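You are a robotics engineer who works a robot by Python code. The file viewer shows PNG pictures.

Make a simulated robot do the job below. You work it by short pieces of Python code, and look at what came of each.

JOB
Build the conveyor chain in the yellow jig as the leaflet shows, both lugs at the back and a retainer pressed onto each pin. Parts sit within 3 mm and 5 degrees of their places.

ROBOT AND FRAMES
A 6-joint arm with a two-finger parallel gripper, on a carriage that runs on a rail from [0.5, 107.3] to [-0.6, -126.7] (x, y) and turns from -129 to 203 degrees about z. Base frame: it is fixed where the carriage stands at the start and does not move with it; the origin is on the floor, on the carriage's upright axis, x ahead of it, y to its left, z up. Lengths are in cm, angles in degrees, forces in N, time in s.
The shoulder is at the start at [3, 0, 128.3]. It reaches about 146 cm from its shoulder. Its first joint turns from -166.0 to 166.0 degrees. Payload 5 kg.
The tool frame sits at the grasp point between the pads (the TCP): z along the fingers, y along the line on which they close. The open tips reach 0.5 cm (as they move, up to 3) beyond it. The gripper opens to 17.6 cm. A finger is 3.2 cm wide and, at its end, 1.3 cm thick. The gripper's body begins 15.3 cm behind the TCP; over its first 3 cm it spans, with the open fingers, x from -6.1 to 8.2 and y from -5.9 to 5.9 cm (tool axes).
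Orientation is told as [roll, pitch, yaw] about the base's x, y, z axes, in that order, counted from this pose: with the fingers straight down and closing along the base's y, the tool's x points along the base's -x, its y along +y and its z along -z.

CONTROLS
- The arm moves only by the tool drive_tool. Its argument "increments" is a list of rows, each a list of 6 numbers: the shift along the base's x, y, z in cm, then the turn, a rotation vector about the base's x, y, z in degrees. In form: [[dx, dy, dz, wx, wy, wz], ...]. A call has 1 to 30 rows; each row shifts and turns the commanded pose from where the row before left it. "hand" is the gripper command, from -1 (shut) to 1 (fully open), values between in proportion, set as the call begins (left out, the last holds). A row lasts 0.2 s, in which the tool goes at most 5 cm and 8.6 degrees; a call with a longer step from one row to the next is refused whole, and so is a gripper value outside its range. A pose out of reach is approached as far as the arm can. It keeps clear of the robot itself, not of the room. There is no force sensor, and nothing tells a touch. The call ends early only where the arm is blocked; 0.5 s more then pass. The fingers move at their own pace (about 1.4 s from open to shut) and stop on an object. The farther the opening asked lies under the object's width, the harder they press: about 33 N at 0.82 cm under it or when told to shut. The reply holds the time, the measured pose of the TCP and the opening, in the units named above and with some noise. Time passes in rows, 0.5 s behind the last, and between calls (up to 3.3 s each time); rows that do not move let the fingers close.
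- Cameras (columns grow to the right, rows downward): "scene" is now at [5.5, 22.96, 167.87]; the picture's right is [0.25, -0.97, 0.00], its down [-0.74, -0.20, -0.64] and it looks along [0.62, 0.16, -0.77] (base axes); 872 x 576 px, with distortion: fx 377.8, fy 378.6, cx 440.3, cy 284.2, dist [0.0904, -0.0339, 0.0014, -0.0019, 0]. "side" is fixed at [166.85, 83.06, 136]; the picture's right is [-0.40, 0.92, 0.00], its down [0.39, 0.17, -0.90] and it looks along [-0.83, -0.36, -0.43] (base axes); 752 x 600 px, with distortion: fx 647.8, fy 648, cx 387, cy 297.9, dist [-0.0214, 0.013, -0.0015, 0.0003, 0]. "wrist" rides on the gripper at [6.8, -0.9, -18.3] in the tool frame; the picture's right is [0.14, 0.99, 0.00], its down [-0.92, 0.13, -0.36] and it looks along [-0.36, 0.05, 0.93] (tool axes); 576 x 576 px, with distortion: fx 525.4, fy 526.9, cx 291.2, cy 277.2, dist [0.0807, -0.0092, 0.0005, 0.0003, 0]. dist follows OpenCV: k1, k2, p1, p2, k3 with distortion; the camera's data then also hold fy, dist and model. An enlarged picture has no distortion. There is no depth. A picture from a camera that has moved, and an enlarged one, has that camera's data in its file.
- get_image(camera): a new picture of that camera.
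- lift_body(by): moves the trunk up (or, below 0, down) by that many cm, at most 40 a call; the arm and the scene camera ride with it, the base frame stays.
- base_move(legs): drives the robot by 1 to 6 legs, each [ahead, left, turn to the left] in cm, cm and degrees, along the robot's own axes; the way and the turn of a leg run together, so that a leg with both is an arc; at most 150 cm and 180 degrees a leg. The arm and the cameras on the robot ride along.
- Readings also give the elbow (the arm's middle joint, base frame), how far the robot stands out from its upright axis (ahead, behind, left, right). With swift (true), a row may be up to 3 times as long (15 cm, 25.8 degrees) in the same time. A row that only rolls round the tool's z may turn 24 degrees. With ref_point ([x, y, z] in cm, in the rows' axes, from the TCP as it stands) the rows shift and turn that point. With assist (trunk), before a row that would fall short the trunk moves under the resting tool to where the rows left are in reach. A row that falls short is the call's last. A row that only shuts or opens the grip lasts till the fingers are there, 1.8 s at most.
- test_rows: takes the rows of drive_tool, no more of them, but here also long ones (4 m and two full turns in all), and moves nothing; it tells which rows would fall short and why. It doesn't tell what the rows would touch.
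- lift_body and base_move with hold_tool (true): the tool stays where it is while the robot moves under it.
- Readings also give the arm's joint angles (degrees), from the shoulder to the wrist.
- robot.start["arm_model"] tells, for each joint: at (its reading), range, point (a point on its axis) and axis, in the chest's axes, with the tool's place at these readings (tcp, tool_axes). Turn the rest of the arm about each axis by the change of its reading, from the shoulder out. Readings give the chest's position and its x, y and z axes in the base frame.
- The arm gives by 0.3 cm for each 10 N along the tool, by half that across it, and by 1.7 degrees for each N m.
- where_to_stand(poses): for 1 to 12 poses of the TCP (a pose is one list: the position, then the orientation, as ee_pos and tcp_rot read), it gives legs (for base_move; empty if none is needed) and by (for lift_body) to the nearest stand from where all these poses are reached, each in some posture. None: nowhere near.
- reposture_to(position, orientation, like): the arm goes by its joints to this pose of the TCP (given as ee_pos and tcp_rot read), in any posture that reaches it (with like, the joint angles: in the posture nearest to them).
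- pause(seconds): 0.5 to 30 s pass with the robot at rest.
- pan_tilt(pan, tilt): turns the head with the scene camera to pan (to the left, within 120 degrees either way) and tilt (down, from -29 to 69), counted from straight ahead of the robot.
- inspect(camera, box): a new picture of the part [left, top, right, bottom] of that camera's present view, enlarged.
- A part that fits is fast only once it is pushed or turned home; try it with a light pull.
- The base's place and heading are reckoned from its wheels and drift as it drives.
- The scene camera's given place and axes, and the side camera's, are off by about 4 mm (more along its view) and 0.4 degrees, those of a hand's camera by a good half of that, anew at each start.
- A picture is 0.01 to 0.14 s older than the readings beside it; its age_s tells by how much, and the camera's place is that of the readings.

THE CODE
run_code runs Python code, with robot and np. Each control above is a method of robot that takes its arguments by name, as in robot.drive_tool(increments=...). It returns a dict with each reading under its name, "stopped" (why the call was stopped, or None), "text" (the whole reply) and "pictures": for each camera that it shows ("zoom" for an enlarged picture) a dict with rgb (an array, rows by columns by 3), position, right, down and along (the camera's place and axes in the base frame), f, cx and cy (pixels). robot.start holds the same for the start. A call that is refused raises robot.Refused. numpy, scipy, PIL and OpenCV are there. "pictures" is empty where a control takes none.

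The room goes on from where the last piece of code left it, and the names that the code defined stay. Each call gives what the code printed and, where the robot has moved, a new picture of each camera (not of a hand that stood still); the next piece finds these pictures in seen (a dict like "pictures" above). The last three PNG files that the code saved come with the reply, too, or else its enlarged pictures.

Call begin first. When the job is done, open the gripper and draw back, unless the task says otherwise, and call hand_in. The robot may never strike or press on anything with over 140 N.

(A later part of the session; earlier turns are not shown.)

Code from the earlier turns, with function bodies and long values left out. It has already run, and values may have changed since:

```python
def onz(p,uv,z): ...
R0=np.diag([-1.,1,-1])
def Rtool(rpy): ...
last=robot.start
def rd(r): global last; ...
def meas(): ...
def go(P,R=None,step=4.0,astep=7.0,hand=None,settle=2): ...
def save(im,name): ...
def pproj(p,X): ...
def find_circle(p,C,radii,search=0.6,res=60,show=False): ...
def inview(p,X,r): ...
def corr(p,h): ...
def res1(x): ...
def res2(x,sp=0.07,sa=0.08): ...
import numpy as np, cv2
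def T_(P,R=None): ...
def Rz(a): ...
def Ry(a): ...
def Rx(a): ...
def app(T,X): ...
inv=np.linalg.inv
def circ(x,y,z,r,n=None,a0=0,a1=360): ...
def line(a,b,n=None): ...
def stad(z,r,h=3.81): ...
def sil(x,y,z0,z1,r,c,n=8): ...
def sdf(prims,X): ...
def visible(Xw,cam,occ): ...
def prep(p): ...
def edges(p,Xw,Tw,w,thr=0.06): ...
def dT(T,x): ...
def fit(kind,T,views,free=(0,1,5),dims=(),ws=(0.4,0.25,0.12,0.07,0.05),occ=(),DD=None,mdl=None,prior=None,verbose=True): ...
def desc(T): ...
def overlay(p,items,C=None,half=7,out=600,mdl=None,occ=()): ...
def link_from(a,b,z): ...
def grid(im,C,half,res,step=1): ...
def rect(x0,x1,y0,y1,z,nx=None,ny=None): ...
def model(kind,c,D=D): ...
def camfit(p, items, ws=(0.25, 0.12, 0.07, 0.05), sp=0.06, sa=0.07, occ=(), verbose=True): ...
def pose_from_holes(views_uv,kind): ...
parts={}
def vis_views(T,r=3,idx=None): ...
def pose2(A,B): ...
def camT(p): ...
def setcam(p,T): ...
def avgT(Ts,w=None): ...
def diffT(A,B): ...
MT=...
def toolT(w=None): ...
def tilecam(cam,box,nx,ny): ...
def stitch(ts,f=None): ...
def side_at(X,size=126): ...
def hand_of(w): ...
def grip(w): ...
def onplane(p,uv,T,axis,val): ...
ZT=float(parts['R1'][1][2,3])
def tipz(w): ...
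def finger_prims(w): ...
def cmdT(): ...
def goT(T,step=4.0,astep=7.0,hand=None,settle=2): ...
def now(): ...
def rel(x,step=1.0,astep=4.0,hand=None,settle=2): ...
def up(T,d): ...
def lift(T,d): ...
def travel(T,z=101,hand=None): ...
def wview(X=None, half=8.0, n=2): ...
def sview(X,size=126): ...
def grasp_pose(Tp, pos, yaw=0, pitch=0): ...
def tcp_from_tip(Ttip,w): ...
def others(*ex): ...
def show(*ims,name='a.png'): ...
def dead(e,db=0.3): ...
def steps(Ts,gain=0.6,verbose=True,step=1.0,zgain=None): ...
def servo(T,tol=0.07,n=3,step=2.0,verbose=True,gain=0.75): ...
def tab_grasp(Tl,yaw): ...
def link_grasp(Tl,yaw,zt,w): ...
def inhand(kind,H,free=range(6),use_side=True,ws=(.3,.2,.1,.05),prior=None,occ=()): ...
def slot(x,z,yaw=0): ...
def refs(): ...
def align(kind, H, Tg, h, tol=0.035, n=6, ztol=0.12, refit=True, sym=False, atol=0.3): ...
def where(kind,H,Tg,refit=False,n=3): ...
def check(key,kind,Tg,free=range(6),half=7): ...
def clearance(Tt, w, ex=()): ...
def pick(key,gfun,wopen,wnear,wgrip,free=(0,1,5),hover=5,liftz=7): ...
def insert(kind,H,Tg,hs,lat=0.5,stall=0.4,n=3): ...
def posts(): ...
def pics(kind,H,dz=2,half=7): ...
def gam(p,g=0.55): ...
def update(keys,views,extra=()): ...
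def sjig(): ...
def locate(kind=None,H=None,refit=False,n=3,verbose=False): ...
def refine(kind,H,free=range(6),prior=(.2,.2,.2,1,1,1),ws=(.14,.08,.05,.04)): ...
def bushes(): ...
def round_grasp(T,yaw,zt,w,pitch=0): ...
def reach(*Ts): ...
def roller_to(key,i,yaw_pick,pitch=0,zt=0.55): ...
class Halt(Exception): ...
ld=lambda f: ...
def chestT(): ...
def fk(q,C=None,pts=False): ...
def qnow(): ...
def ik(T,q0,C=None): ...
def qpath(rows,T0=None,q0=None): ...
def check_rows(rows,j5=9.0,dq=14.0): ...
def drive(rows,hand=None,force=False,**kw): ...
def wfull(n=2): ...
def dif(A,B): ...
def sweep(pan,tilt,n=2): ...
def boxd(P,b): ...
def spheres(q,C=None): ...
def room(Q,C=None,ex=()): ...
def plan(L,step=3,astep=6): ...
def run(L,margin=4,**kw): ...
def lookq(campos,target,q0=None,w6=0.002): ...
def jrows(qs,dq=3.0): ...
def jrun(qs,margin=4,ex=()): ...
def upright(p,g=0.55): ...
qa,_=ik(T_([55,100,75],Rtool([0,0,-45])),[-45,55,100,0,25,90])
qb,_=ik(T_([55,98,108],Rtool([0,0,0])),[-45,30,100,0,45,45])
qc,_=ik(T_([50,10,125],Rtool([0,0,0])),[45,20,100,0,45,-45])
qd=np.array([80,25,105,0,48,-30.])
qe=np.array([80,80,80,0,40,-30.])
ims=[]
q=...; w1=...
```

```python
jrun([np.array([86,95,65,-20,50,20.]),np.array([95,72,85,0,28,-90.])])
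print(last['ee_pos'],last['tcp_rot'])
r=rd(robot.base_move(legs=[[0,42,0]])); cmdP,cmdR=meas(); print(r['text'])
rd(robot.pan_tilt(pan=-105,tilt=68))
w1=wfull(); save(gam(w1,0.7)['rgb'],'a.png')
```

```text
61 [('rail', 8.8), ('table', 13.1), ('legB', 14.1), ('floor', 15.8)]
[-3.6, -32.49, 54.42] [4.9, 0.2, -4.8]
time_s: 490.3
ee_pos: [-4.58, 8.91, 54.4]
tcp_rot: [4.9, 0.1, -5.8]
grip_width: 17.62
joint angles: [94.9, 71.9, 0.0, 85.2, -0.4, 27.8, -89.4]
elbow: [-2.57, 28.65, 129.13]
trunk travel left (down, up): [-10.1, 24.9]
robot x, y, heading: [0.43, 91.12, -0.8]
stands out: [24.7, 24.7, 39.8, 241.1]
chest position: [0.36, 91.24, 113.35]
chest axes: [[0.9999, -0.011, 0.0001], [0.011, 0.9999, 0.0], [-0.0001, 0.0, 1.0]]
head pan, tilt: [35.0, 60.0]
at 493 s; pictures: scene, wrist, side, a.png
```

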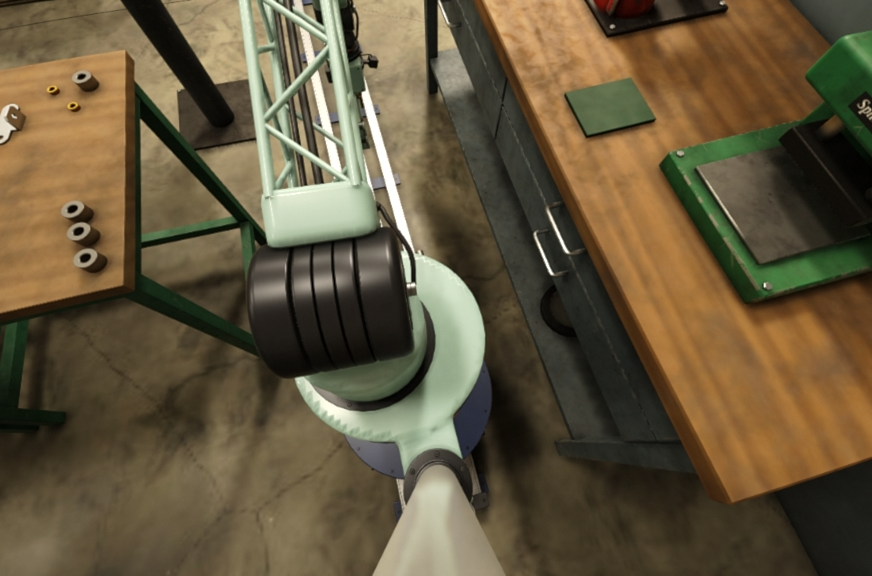

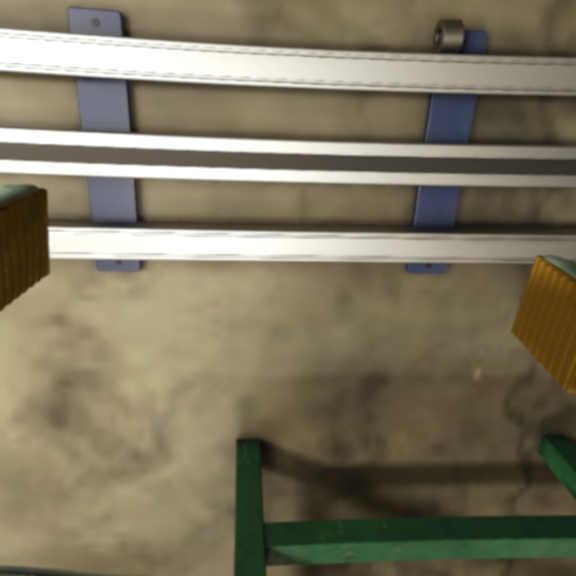

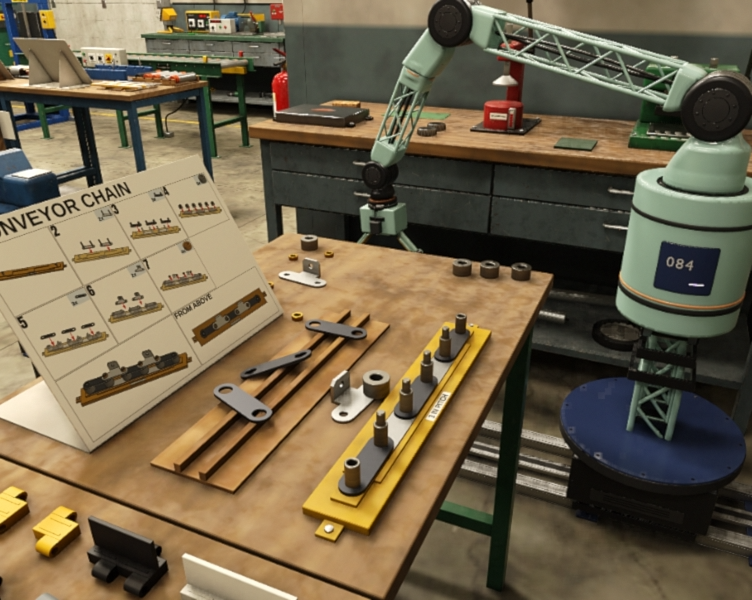

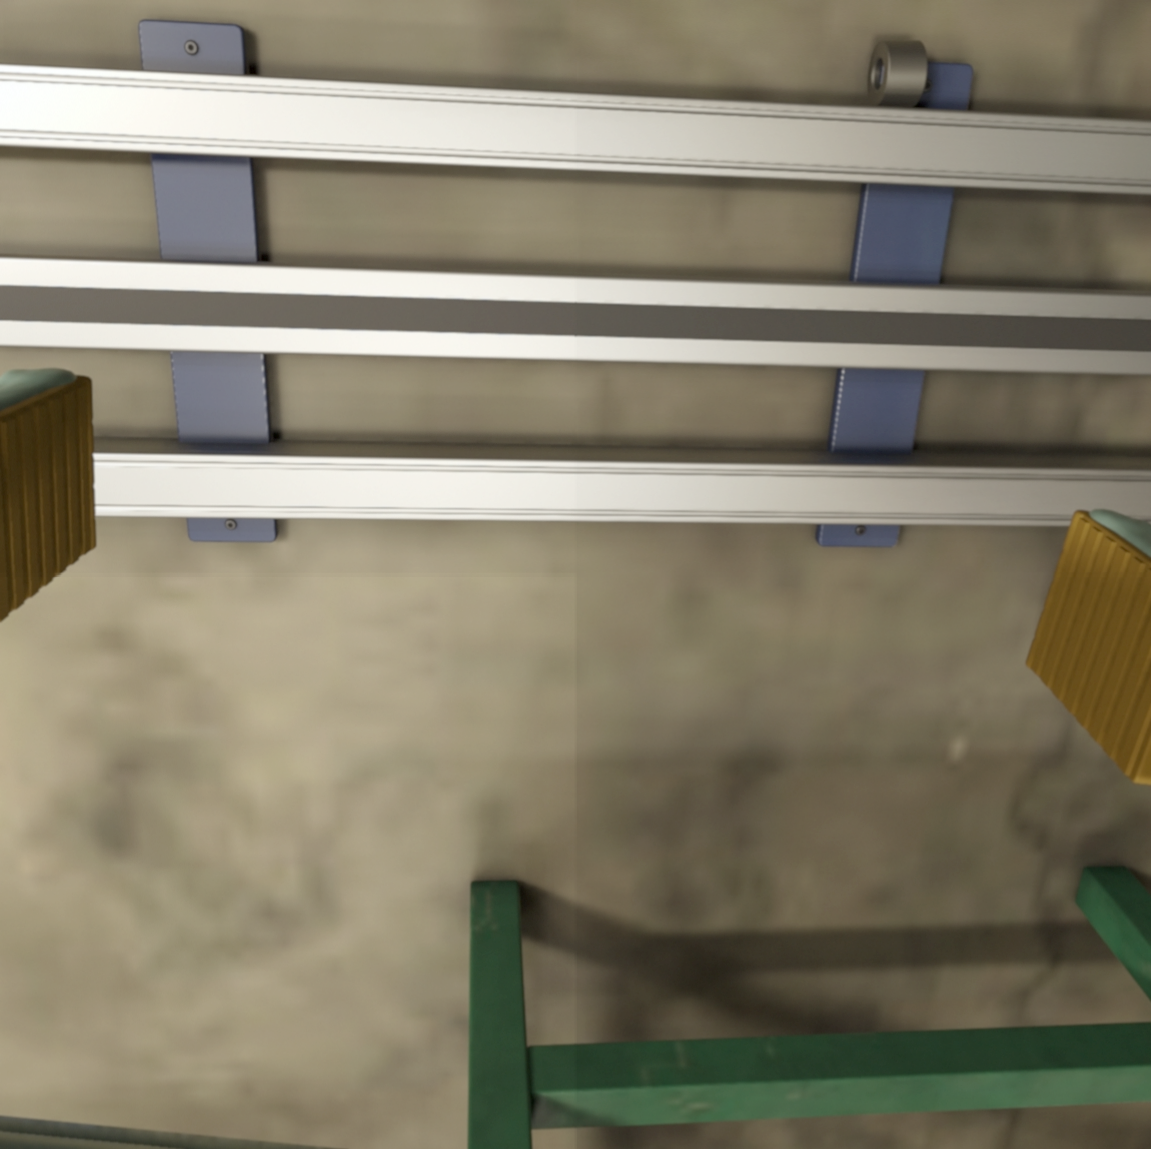

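```python
Xr=onz(w1,(898,72),1.9); print(Xr, onz(w1,[(898,104),(300,77),(300,160)],5.5))
for by in(91,100,106):
  for zt in(113.35,103.5):
    for pitch in(0,-15):
        C=T_([0.36,by,zt],Rz(-0.63))
        out=[]
        for h in(0,15):
            G=round_grasp(T_([Xr[0],Xr[1],0]),0,1.4,2.4,pitch); q,e=ik(lift(G,h),[100,100,60,0,20,-100],C); out.append(q)
        print(by,zt,pitch,out[0],out[1],room(out,C,ex=('rail','floor'))[:2])
```

```text
[-15.48  32.8    1.9 ] [[-13.56  31.75   5.5 ]
 [-13.57  -2.88   5.5 ]
 [ -9.19  -3.13   5.5 ]]
91 113.35 0 [ 107.31  112.04   70.25    0.02   -2.3  -107.96] [ 107.31   98.05   90.51    0.01   -8.57 -107.95] [('back', 10.0), ('press', 22.7)]
91 113.35 -15 [ 115.24  113.7    63.28   54.92   16.53 -170.44] [ 115.24   99.11   84.88   78.97   13.72 -195.32] [('back', 2.2), ('press', 14.7)]
91 103.5 0 [ 107.31  102.68   84.3     0.01   -6.99 -107.95] [ 107.31   89.37  100.78    0.01  -10.17 -107.95] [('back', 9.1), ('press', 22.3)]
91 103.5 -15 [ 115.24  103.87   78.38   72.16   14.16 -188.29] [ 115.24   90.32   95.49   86.46   13.49 -203.02] [('back', 1.3), ('press', 14.0)]
100 113.35 0 [ 105.04  113.49   57.3    -0.      9.2  -105.67] [ 105.04   98.35   79.66   -0.02    1.99 -105.65] [('back', 10.0), ('press', 25.2)]
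100 113.35 -15 [ 112.15  116.18   48.79   34.51   24.91 -145.45] [ 112.15  100.     73.68   49.21   18.37 -161.22] [('back', 3.1), ('press', 17.9)]
100 103.5 0 [ 105.04  103.22   73.05   -0.01    3.71 -105.66] [ 105.04   89.45   90.24   -0.13    0.3  -105.54] [('back', 10.0), ('press', 24.8)]
100 103.5 -15 [ 112.15  105.07   66.57   44.9    19.76 -156.66] [ 112.15   90.92   84.84   54.33   17.08 -166.59] [('back', 3.2), ('press', 17.2)]
106 113.35 0 [ 103.81  116.01   45.56    0.     18.42 -104.44] [ 103.81   99.43   71.06   -0.      9.49 -104.44] [('back', 10.0), ('press', 26.6)]
106 113.35 -15 [ 110.45  120.23   33.94   25.58   34.02 -133.4 ] [ 110.45  101.52   64.59   36.86   23.74 -146.21] [('back', 3.1), ('press', 19.8)]
106 103.5 0 [ 103.81  104.57   63.91   -0.     11.52 -104.44] [ 103.81   90.3    82.19   -0.      7.51 -104.44] [('back', 10.0), ('press', 26.2)]
106 103.5 -15 [ 110.45  106.97   56.64   33.72   25.79 -142.76] [ 110.45   92.1    76.55   40.66   21.75 -150.34] [('back', 3.1), ('press', 19.1)]
at 493 s; pictures: none, as the robot has not moved
```

```python
r=rd(robot.base_move(legs=[[0,14.5,0]])); cmdP,cmdR=meas(); print(r['robot x, y, heading'],r['ee_pos'],r['chest position'])
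grip(6.0)
run([([-12,30,40],[14,0,0]),([-15.5,32,17],[6,-2,0])],step=2,margin=3)
w1=wfull(); save(gam(w1,0.7)['rgb'],'a.png')
```

```text
[0.49, 105.78, -0.8] [-4.4, 23.48, 54.52] [0.47, 105.83, 113.34]
[] end q [ 103.95  103.57   59.74    0.73   23.07 -105.31] minJ5 23.1 [('rail', 6.3), ('back', 9.4), ('floor', 13.3), ('press', 26.9)]
at 502 s; pictures: scene, wrist, side, a.png
```

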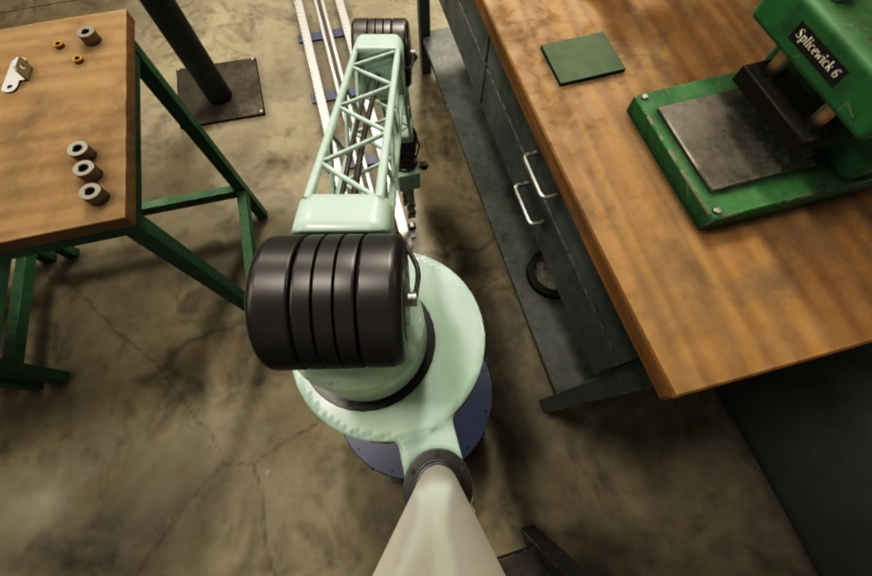

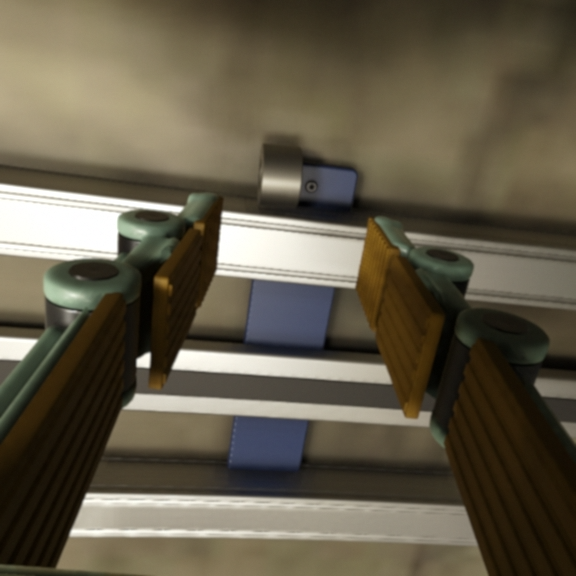

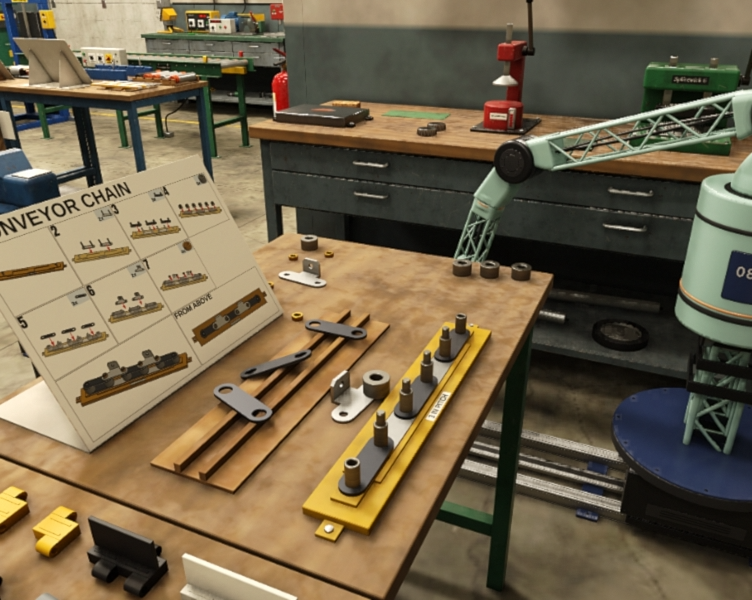

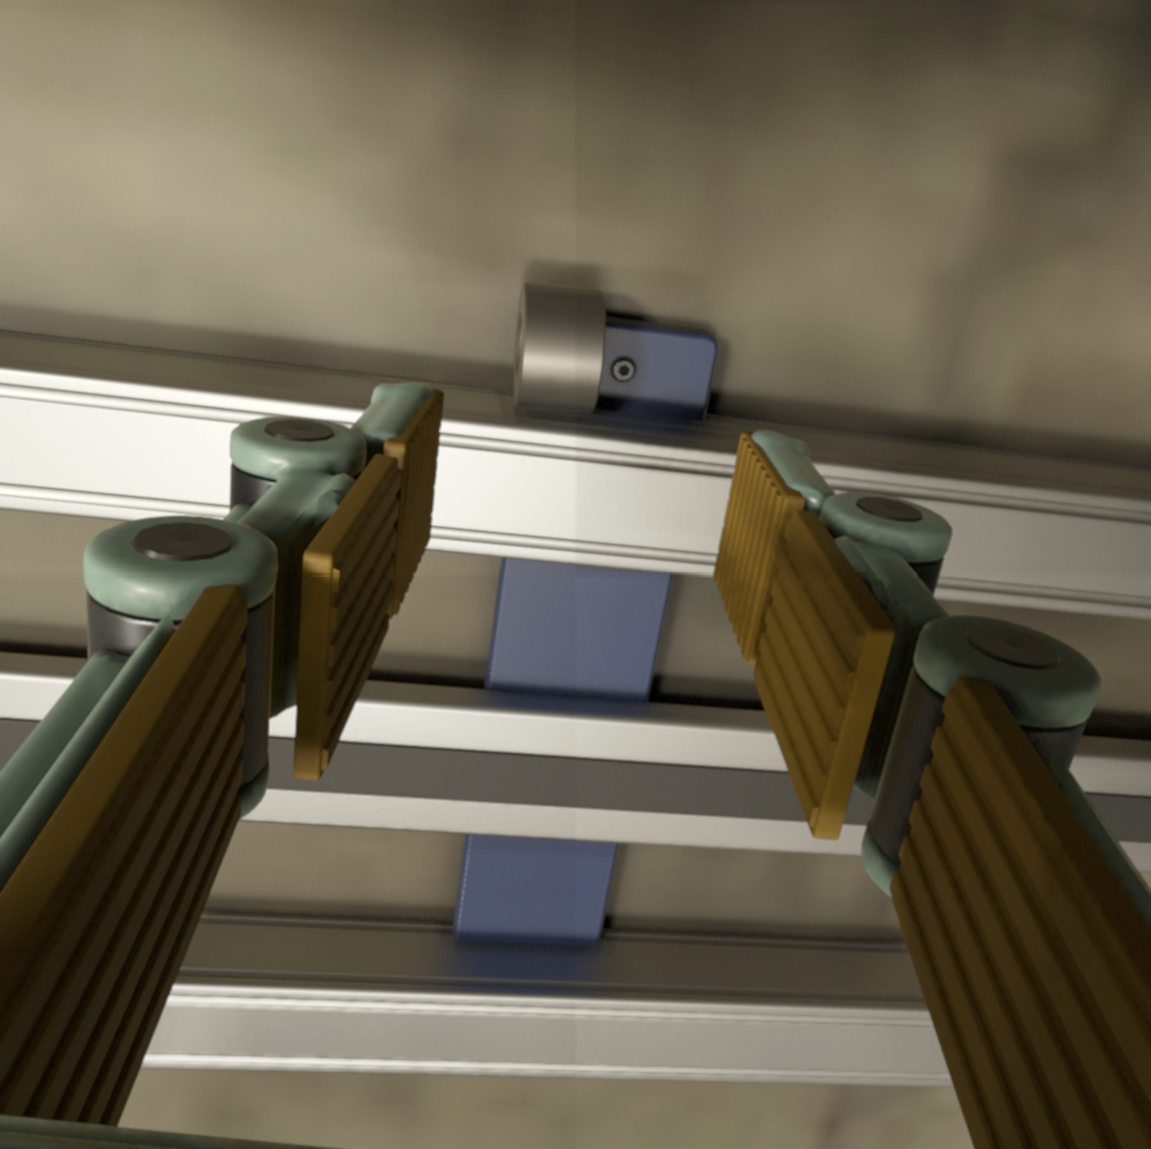

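```python
wa=wview(onz(w1,(562,348),1.9),half=6)
go([-16.0,27,14],[3,-2,0],step=1.5); wb=wview(onz(w1,(562,348),1.9),half=6)
Cc=onz(w1,(560,349),1.9); print(Cc)
ax=Rz(-6)@np.array([0,-1.,0]); R=Rz(-6)@Rx(90); T=T_(Cc-ax*1.2,R)
T=fit('roller',T,[wa,wb],free=range(6),ws=(.3,.2,.1,.05),prior=[1,1,1,10,10,10]); Cc=app(T,[0,0,1.2]); print('centre',Cc,'axis',T[:3,2])
print('rail edge',[onz(w1,[(500,424),(720,450)],z) for z in(4,5,6)])
show(overlay(gam(wa,.7),[('roller',T)],C=Cc,half=5,out=800),overlay(gam(wb,.7),[('roller',T)],C=Cc,half=5,out=800))
TF=T
```

```text
[-15.37  32.91   1.9 ]
roller [-15.33 34.13 1.56 | 92.6 -0.0 1.9] n [106, 82] med 0.014 {}
centre [-15.29  32.93   1.51] axis [ 0.03 -1.   -0.05]
rail edge [array([[-13.42,  31.22,   4.  ],
       [-13.37,  37.95,   4.  ]]), array([[-13.72,  31.15,   5.  ],
       [-13.68,  37.66,   5.  ]]), array([[-14.03,  31.09,   6.  ],
       [-13.98,  37.38,   6.  ]])]
at 503 s; pictures: scene, wrist, side, a.png
```

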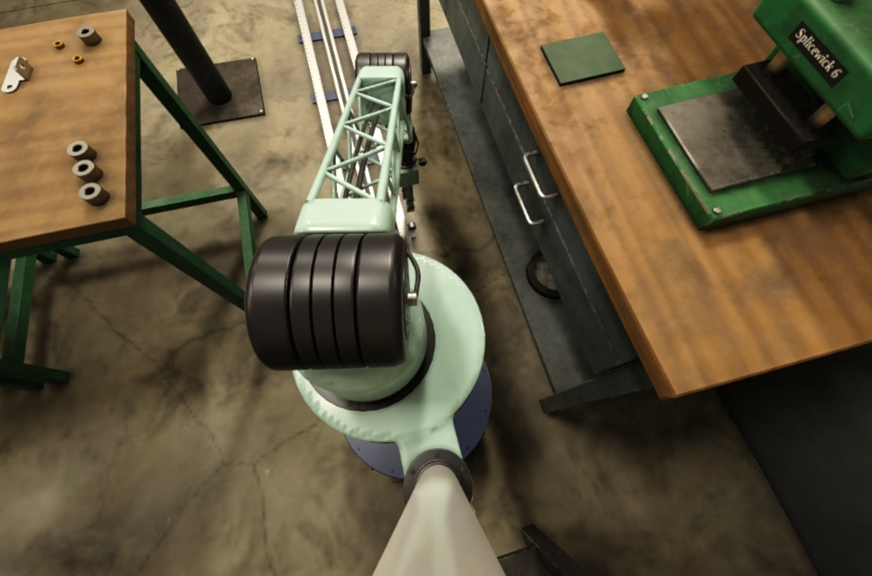

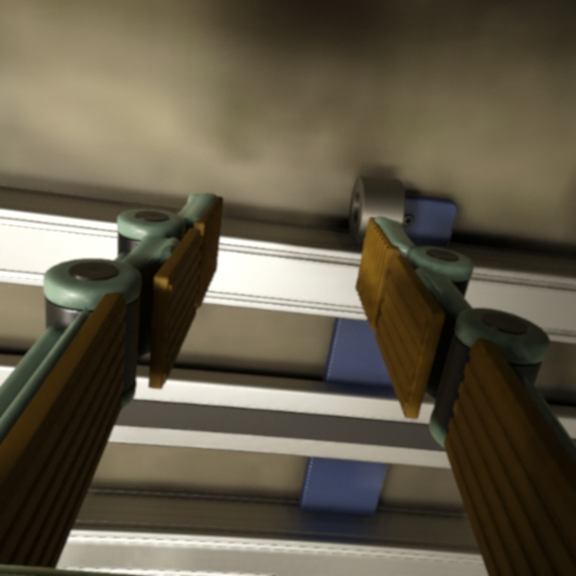

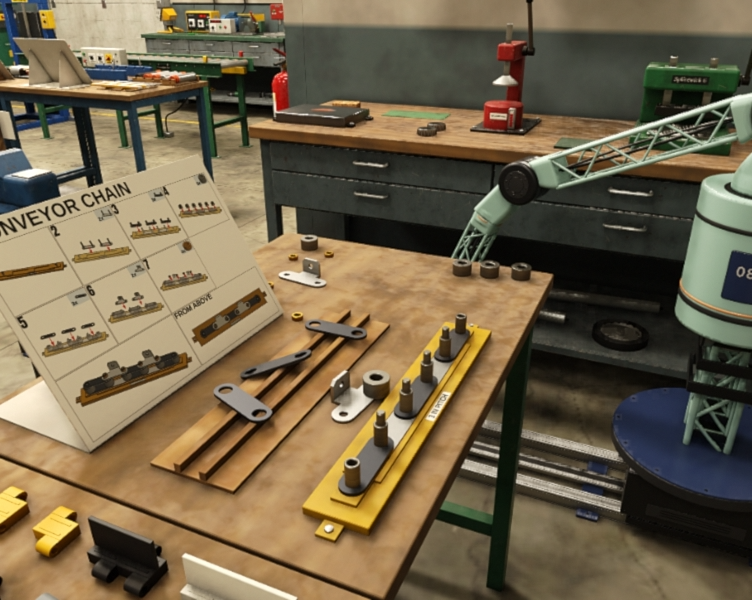

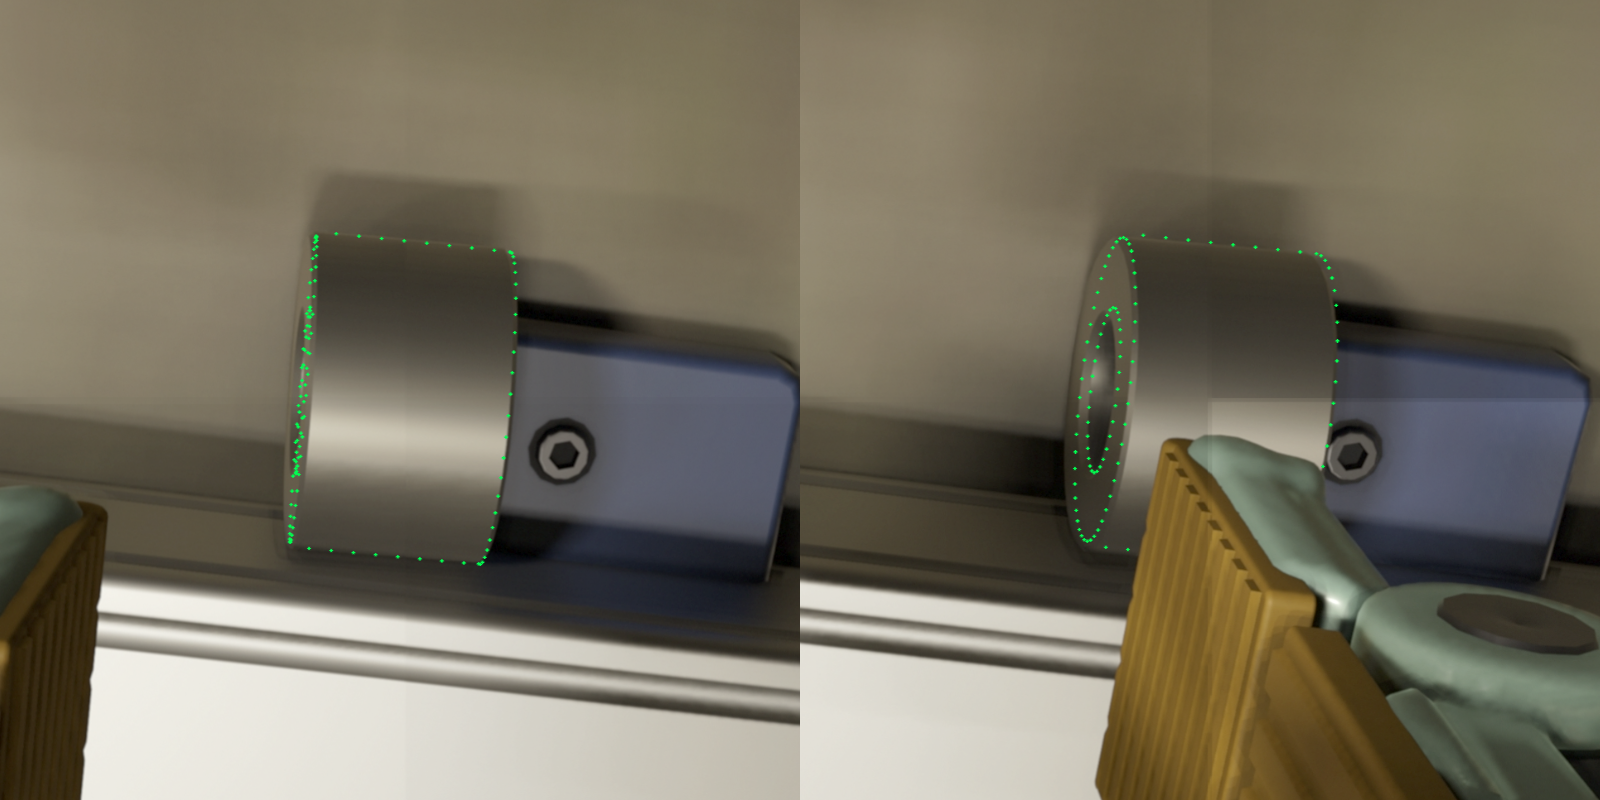

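```python
G=round_grasp(T_([-15.7,32.88,0]),1.5,1.5,2.4,-3)
grip(4.4)
goT(lift(G,7),step=1.5); servo(lift(G,7),n=1)
assert steps([lift(G,d) for d in(4,2,0.8,0)],step=0.6)
wa=wview(half=5); print(qnow())
save(gam(wa,.7)['rgb'],'a.png')
```

```text
servo 0 err [ 0.06 -0.01  0.03 -0.25  0.1   0.08] bias [-0.06  0.01 -0.03  0.25 -0.1  -0.08]
  step 8.41 err [ 0.07  0.08 -0.1   0.04  0.08  0.03] bias [-0.13 -0.07  0.06  0.   -0.08 -0.03]
  step 6.41 err [ 0.02 -0.05 -0.14  0.06  0.06  0.03] bias [-0.12  0.01  0.17 -0.01 -0.06 -0.03]
  step 5.21 err [ 0.02 -0.01 -0.07  0.07  0.03  0.01] bias [-0.14 -0.    0.18 -0.02 -0.03 -0.01]
  step 4.41 err [-0.01  0.03  0.01  0.02  0.12  0.03] bias [-0.12 -0.04  0.14  0.03 -0.12 -0.03]
[ 105.5  116.3   44.4    8.1   20.4 -115.2]
at 510 s; pictures: scene, wrist, side, a.png
```

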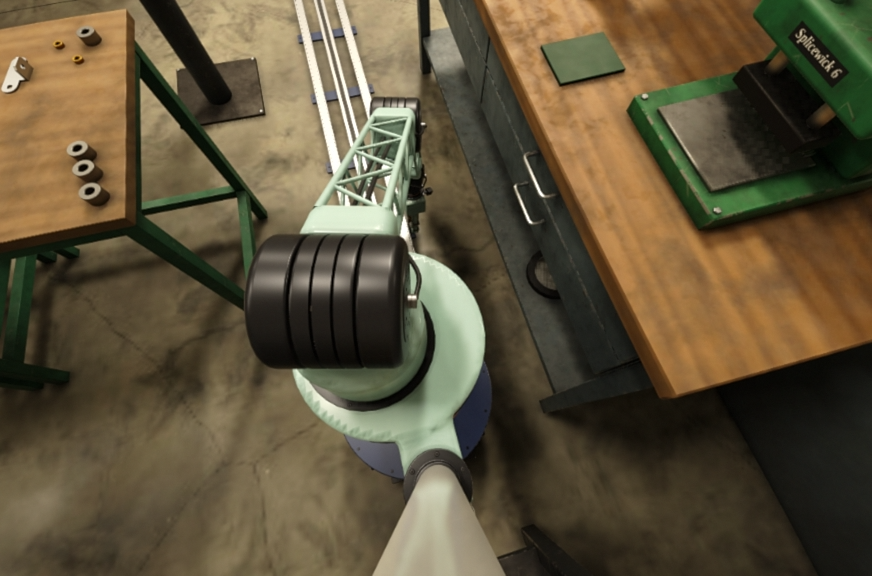

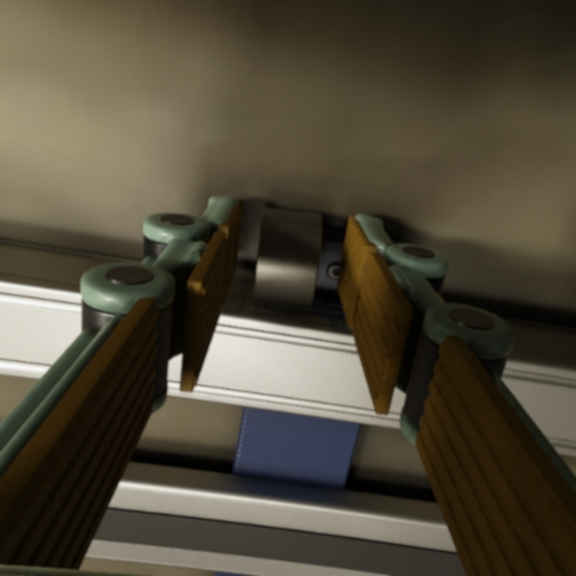

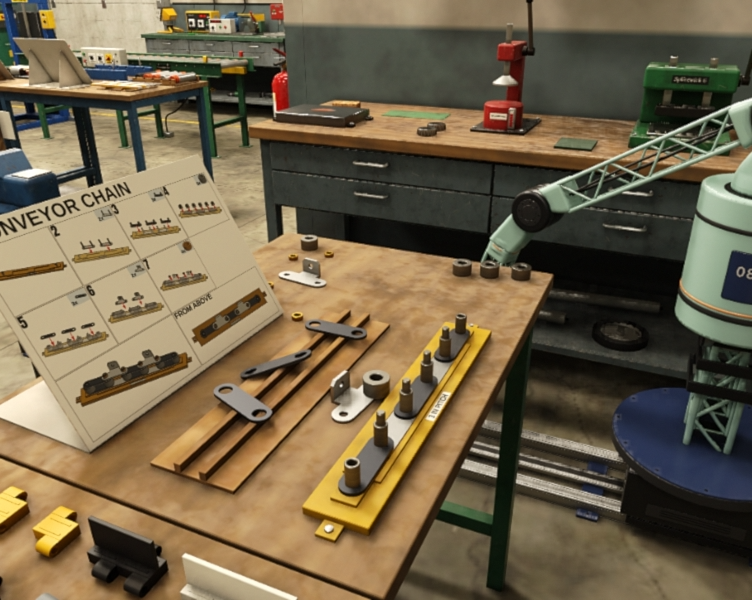

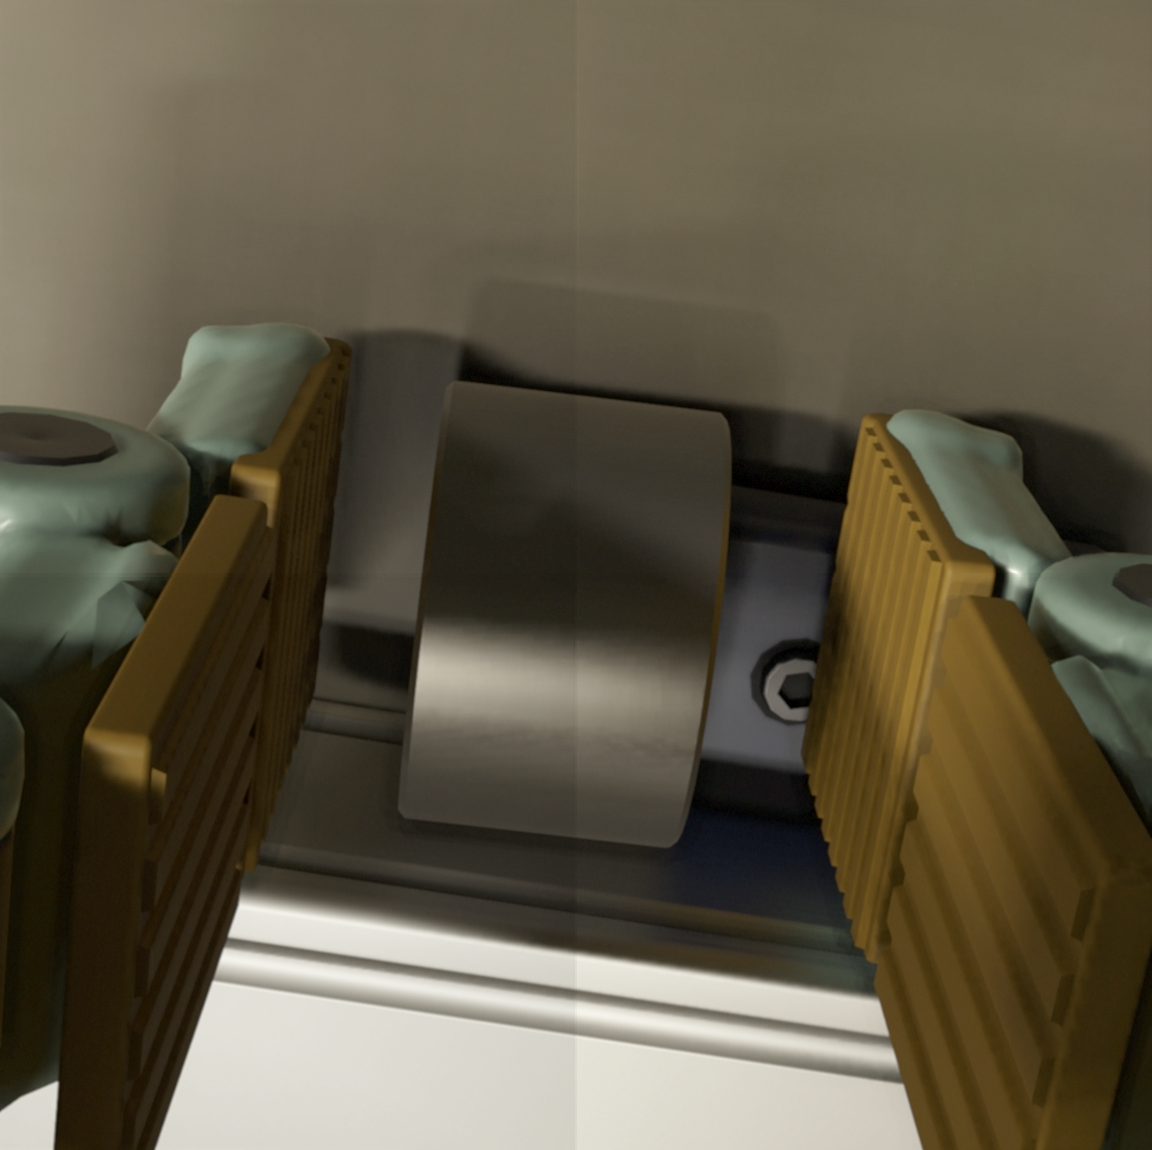

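```python
grip(2.7); grip(1.2); r=rd(robot.pause(seconds=0.5)); print('width',r['grip_width'])
Hs=inv(now())@T_([-15.35,34.1,1.9],Rz(1.5)@Rx(90))
rel([-0.4,0,0.6],step=0.3,settle=0); rel([-0.3,0,8,4,0,0],step=1.0)
wa=wview(half=5); Tn=now()
T=fit('roller',Tn@Hs,[wa],free=(0,1,2),ws=(.4,.2,.1,.05)); Hs=inv(Tn)@T; print(desc(Hs),app(Hs,[0,0,1.2]),last['grip_width'])
show(overlay(gam(wa,.7),[('roller',T)],C=app(T,[0,0,1.2]),half=4,out=700))
```

```text
width 2.4
roller [-16.00 34.31 10.35 | 94.1 -0.2 1.5] n [109] med 0.012 {}
[-0.46 1.22 2.66 | -89.9 -2.9 180.0] [-0.46  0.02  2.67] 2.4
at 516 s; pictures: scene, wrist, side, a.png
```

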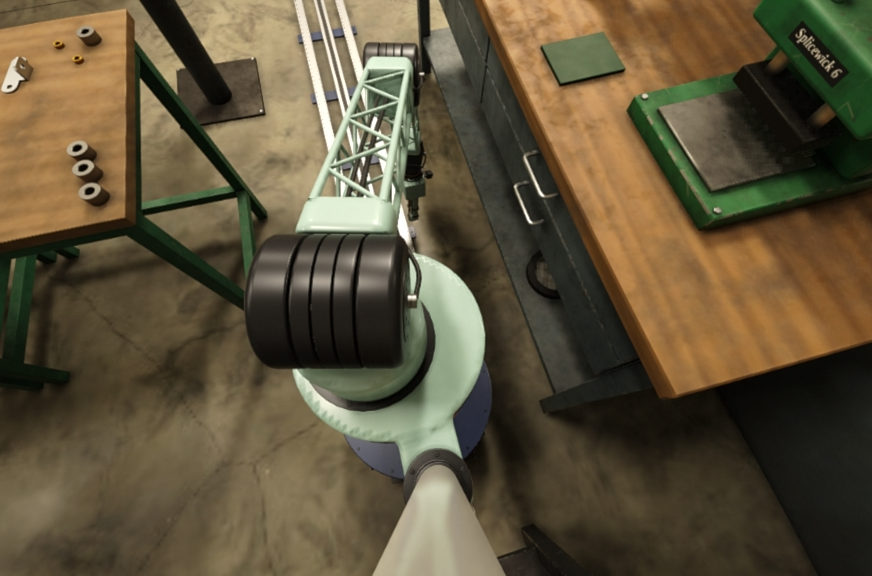

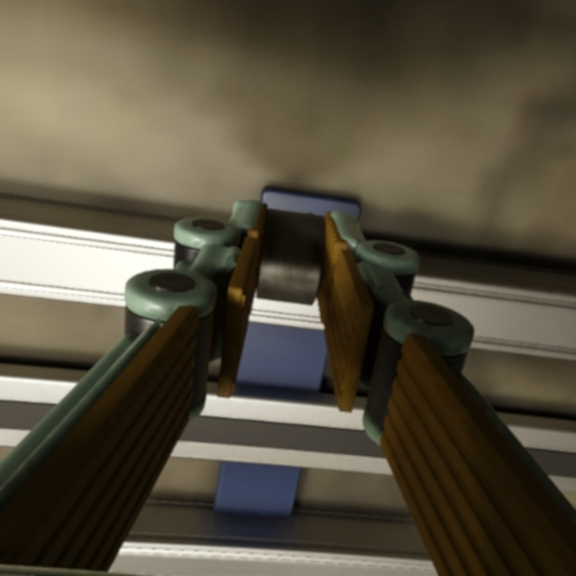

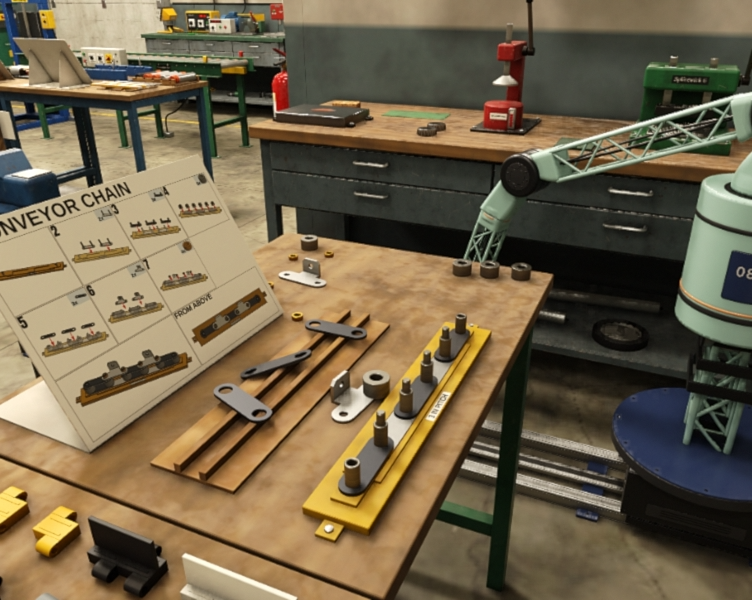

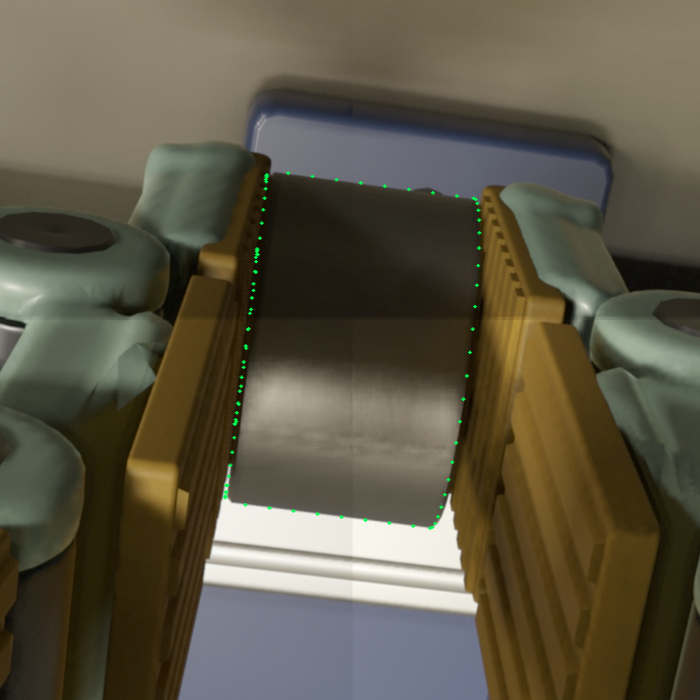

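```python
run([([-6,27,40],[12,0,0]),([0,25,75],[8,0,0]),([4,28,112],[0,0,0])],step=2.5,margin=2)
r=rd(robot.base_move(legs=[[0,-55.8,0]])); cmdP,cmdR=meas(); print(r['robot x, y, heading'],r['ee_pos'],r['chest position'],r['grip_width'],qnow())
rd(robot.pan_tilt(pan=-15,tilt=48))
qq=qnow(); q1,_=ik(T_([50,10,125],Rtool([0,0,0])),qc); q2,_=ik(T_([68,45,112],Rtool([0,0,0])),[5,25,110,0,45,-5])
jrun([q1,q2]); print(last['ee_pos'],last['tcp_rot'],last['grip_width'])
```

```text
[] end q [ 88.93  29.89  93.75  -0.05  56.32 -89.45] minJ5 21.5 [('rail', 5.0), ('back', 8.9), ('floor', 12.0), ('press', 26.3)]
[0.1, 51.71, -0.8] [3.71, -26.31, 112.13] [0.24, 51.45, 113.43] 2.4 [ 88.9  29.5  94.1  -0.2  56.1 -89.2]
56 [('leaflet', 13.3), ('chain', 18.2), ('table', 24.0), ('legA', 34.8)]
[68.06, 45.03, 111.94] [-0.3, -0.2, 0.2] 2.4
at 544 s; pictures: scene, wrist, side
```

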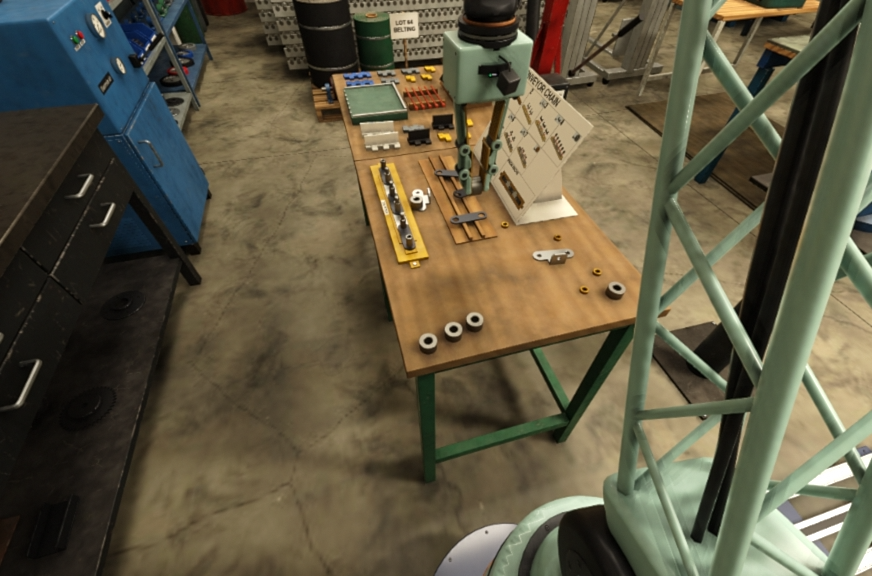

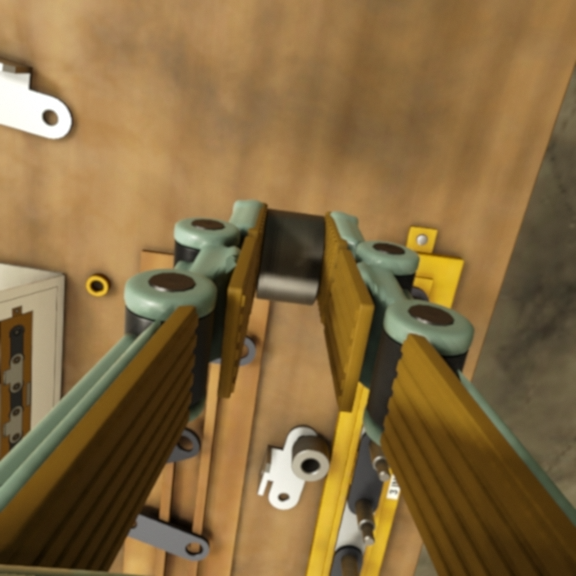

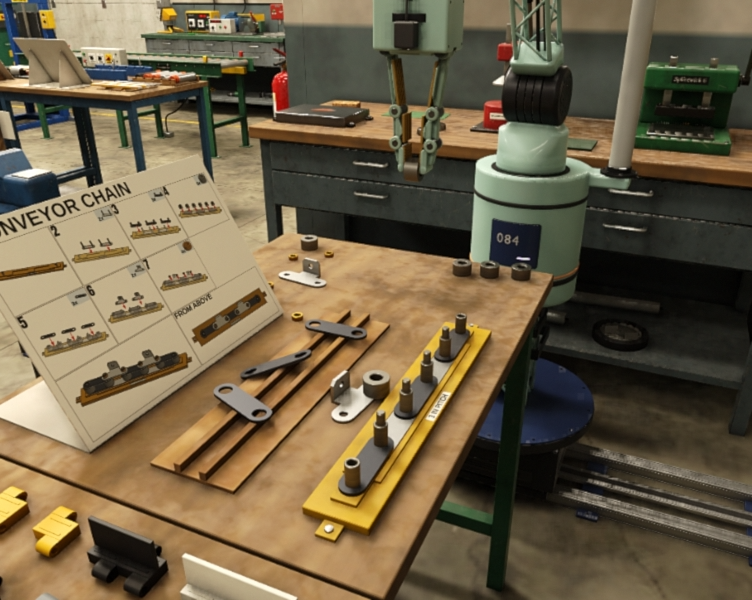

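```python
Cc=app(Hs,[0,0,1.2]); G=T_([66,45,ZT+1.9+Cc[2]],R0)
goT(lift(G,3),step=2); servo(lift(G,3),n=1); print(qnow())
assert steps([lift(G,d) for d in(1.0,0.4)],step=0.5)
b0=diffT(cmdT(),now())[2]
for i in range(6):
    rel([0,0,-0.15],step=0.15); b=diffT(cmdT(),now())[2]; print(i,now()[2,3]-G[2,3],b0-b)
    if b0-b>0.22: break
rel([0,0,0.12],step=0.12)
Tl=now()@Hs
grip(2.9); grip(4.0); rd(robot.pause(seconds=2))
wa=wview(half=5); T=fit('roller',Tl,[wa],free=(0,1,2,5),ws=(.3,.2,.1,.05)); print(app(T,[0,0,1.2]),app(Tl,[0,0,1.2]))
show(overlay(gam(wa,.7),[('roller',T)],C=app(T,[0,0,1.2]),half=4,out=700))
```

```text
servo 1 err [ 0.07 -0.05 -0.14 -0.26 -0.19  0.08] bias [-0.1  -0.06  0.08  0.32  0.19 -0.11]
[  5.   32.1 121.8  -0.4  25.9  -5.5]
  step 90.47 err [ 0.01  0.06  0.07 -0.29 -0.12  0.14] bias [-0.11 -0.11  0.    0.41  0.12 -0.17]
  step 89.87 err [-0.01  0.02 -0.04  0.29 -0.2   0.18] bias [-0.09 -0.11  0.07 -0.12  0.2  -0.21]
0 0.24887071572499053 0.041126798977643375
1 0.1307546321722839 0.07301071542494242
2 -0.049530651683767246 0.042725431568896965
3 -0.05590266433563329 0.1863534189170366
4 0.009125159375599878 0.40138124262827546
roller [66.77 46.21 86.56 | 90.1 2.5 -1.0] n [109] med 0.011 {}
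[66.75 45.01 86.55] [66.43 44.89 86.78]
at 558 s; pictures: scene, wrist, side, a.png
```

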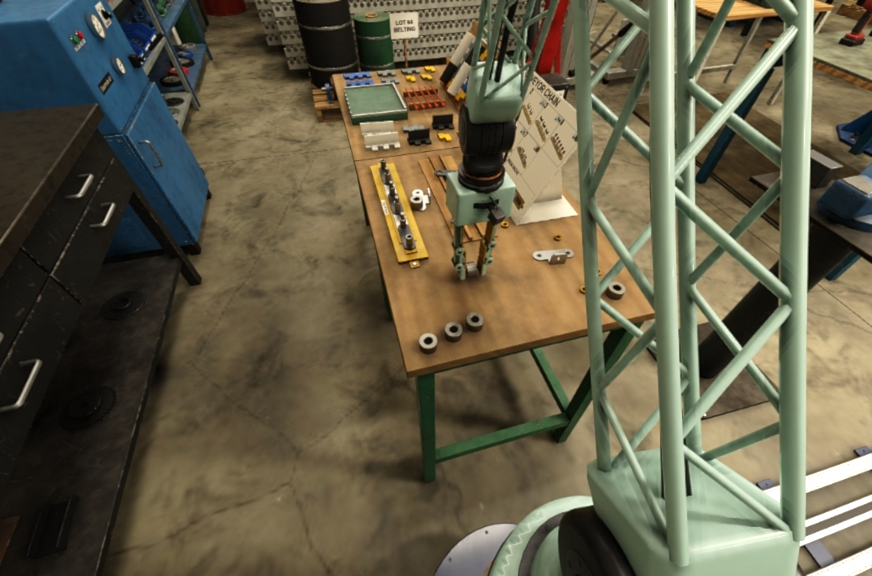

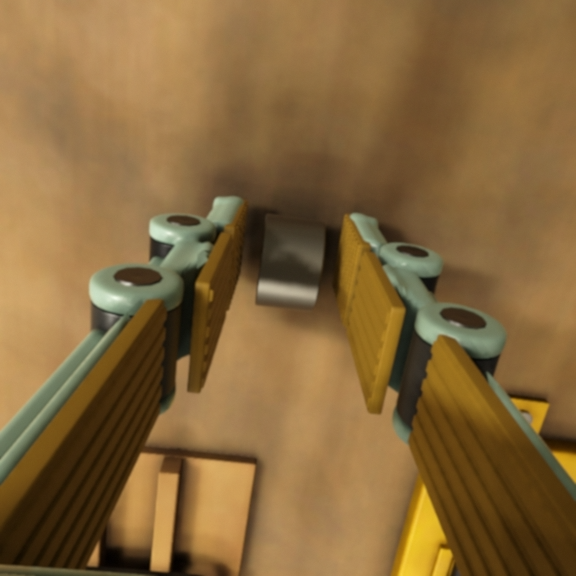

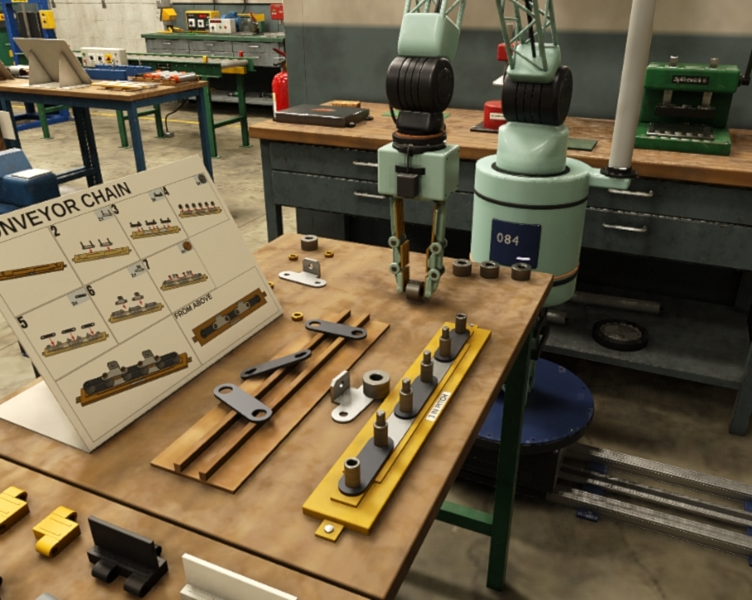

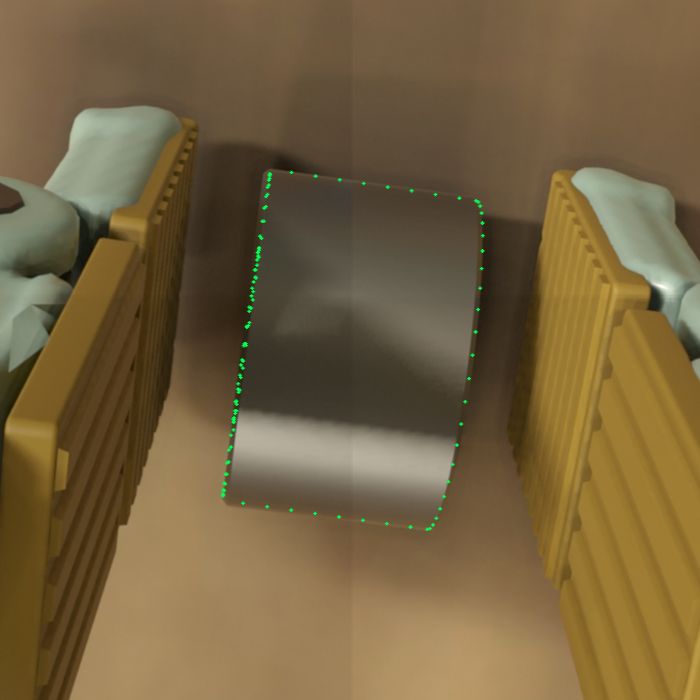

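```python
rd(robot.pause(seconds=2)); wa=wview(half=5); T2=fit('roller',T,[wa],free=(0,1),ws=(.3,.2,.1,.05)); print(diffT(T2,T))
TLIE=T2
go([66,45,101],step=2); grip(17.6)
def snap3():
    T=now(); p=setcam(stitch(tilecam('wrist',[0,0,576,576],3,3)),T@MT); p['occ']=[(T,finger_prims(17.6))]; p['T']=T
    m=np.ones(p['rgb'].shape[:2],bool); m[540:930,:160]=False; m[745:1170,1495:]=False; m[1625:]=False; p['mask']=m; return p
V2=[]
for P,rpy in [([54,52,101],[0,0,0]),([58,24,101],[0,0,0]),([78,48,101],[0,0,0]),([92,52,101],[0,0,0]),([98,46,101],[0,0,-50]),([104,56,101],[0,0,0])]:
    go(P,rpy); V2.append(snap3())
items=[tuple(v) for v in parts.values()]
show(overlay(V2[3],items,C=[98,52,86],half=16,out=900),overlay(V2[1],items,C=[62,22,86],half=16,out=900))
```

```text
roller [66.76 46.21 86.56 | 90.1 2.5 -1.0] n [109] med 0.012 {}
[-0.01 -0.    0.    0.    0.    0.  ]
at 576 s; pictures: scene, wrist, side, a.png
```

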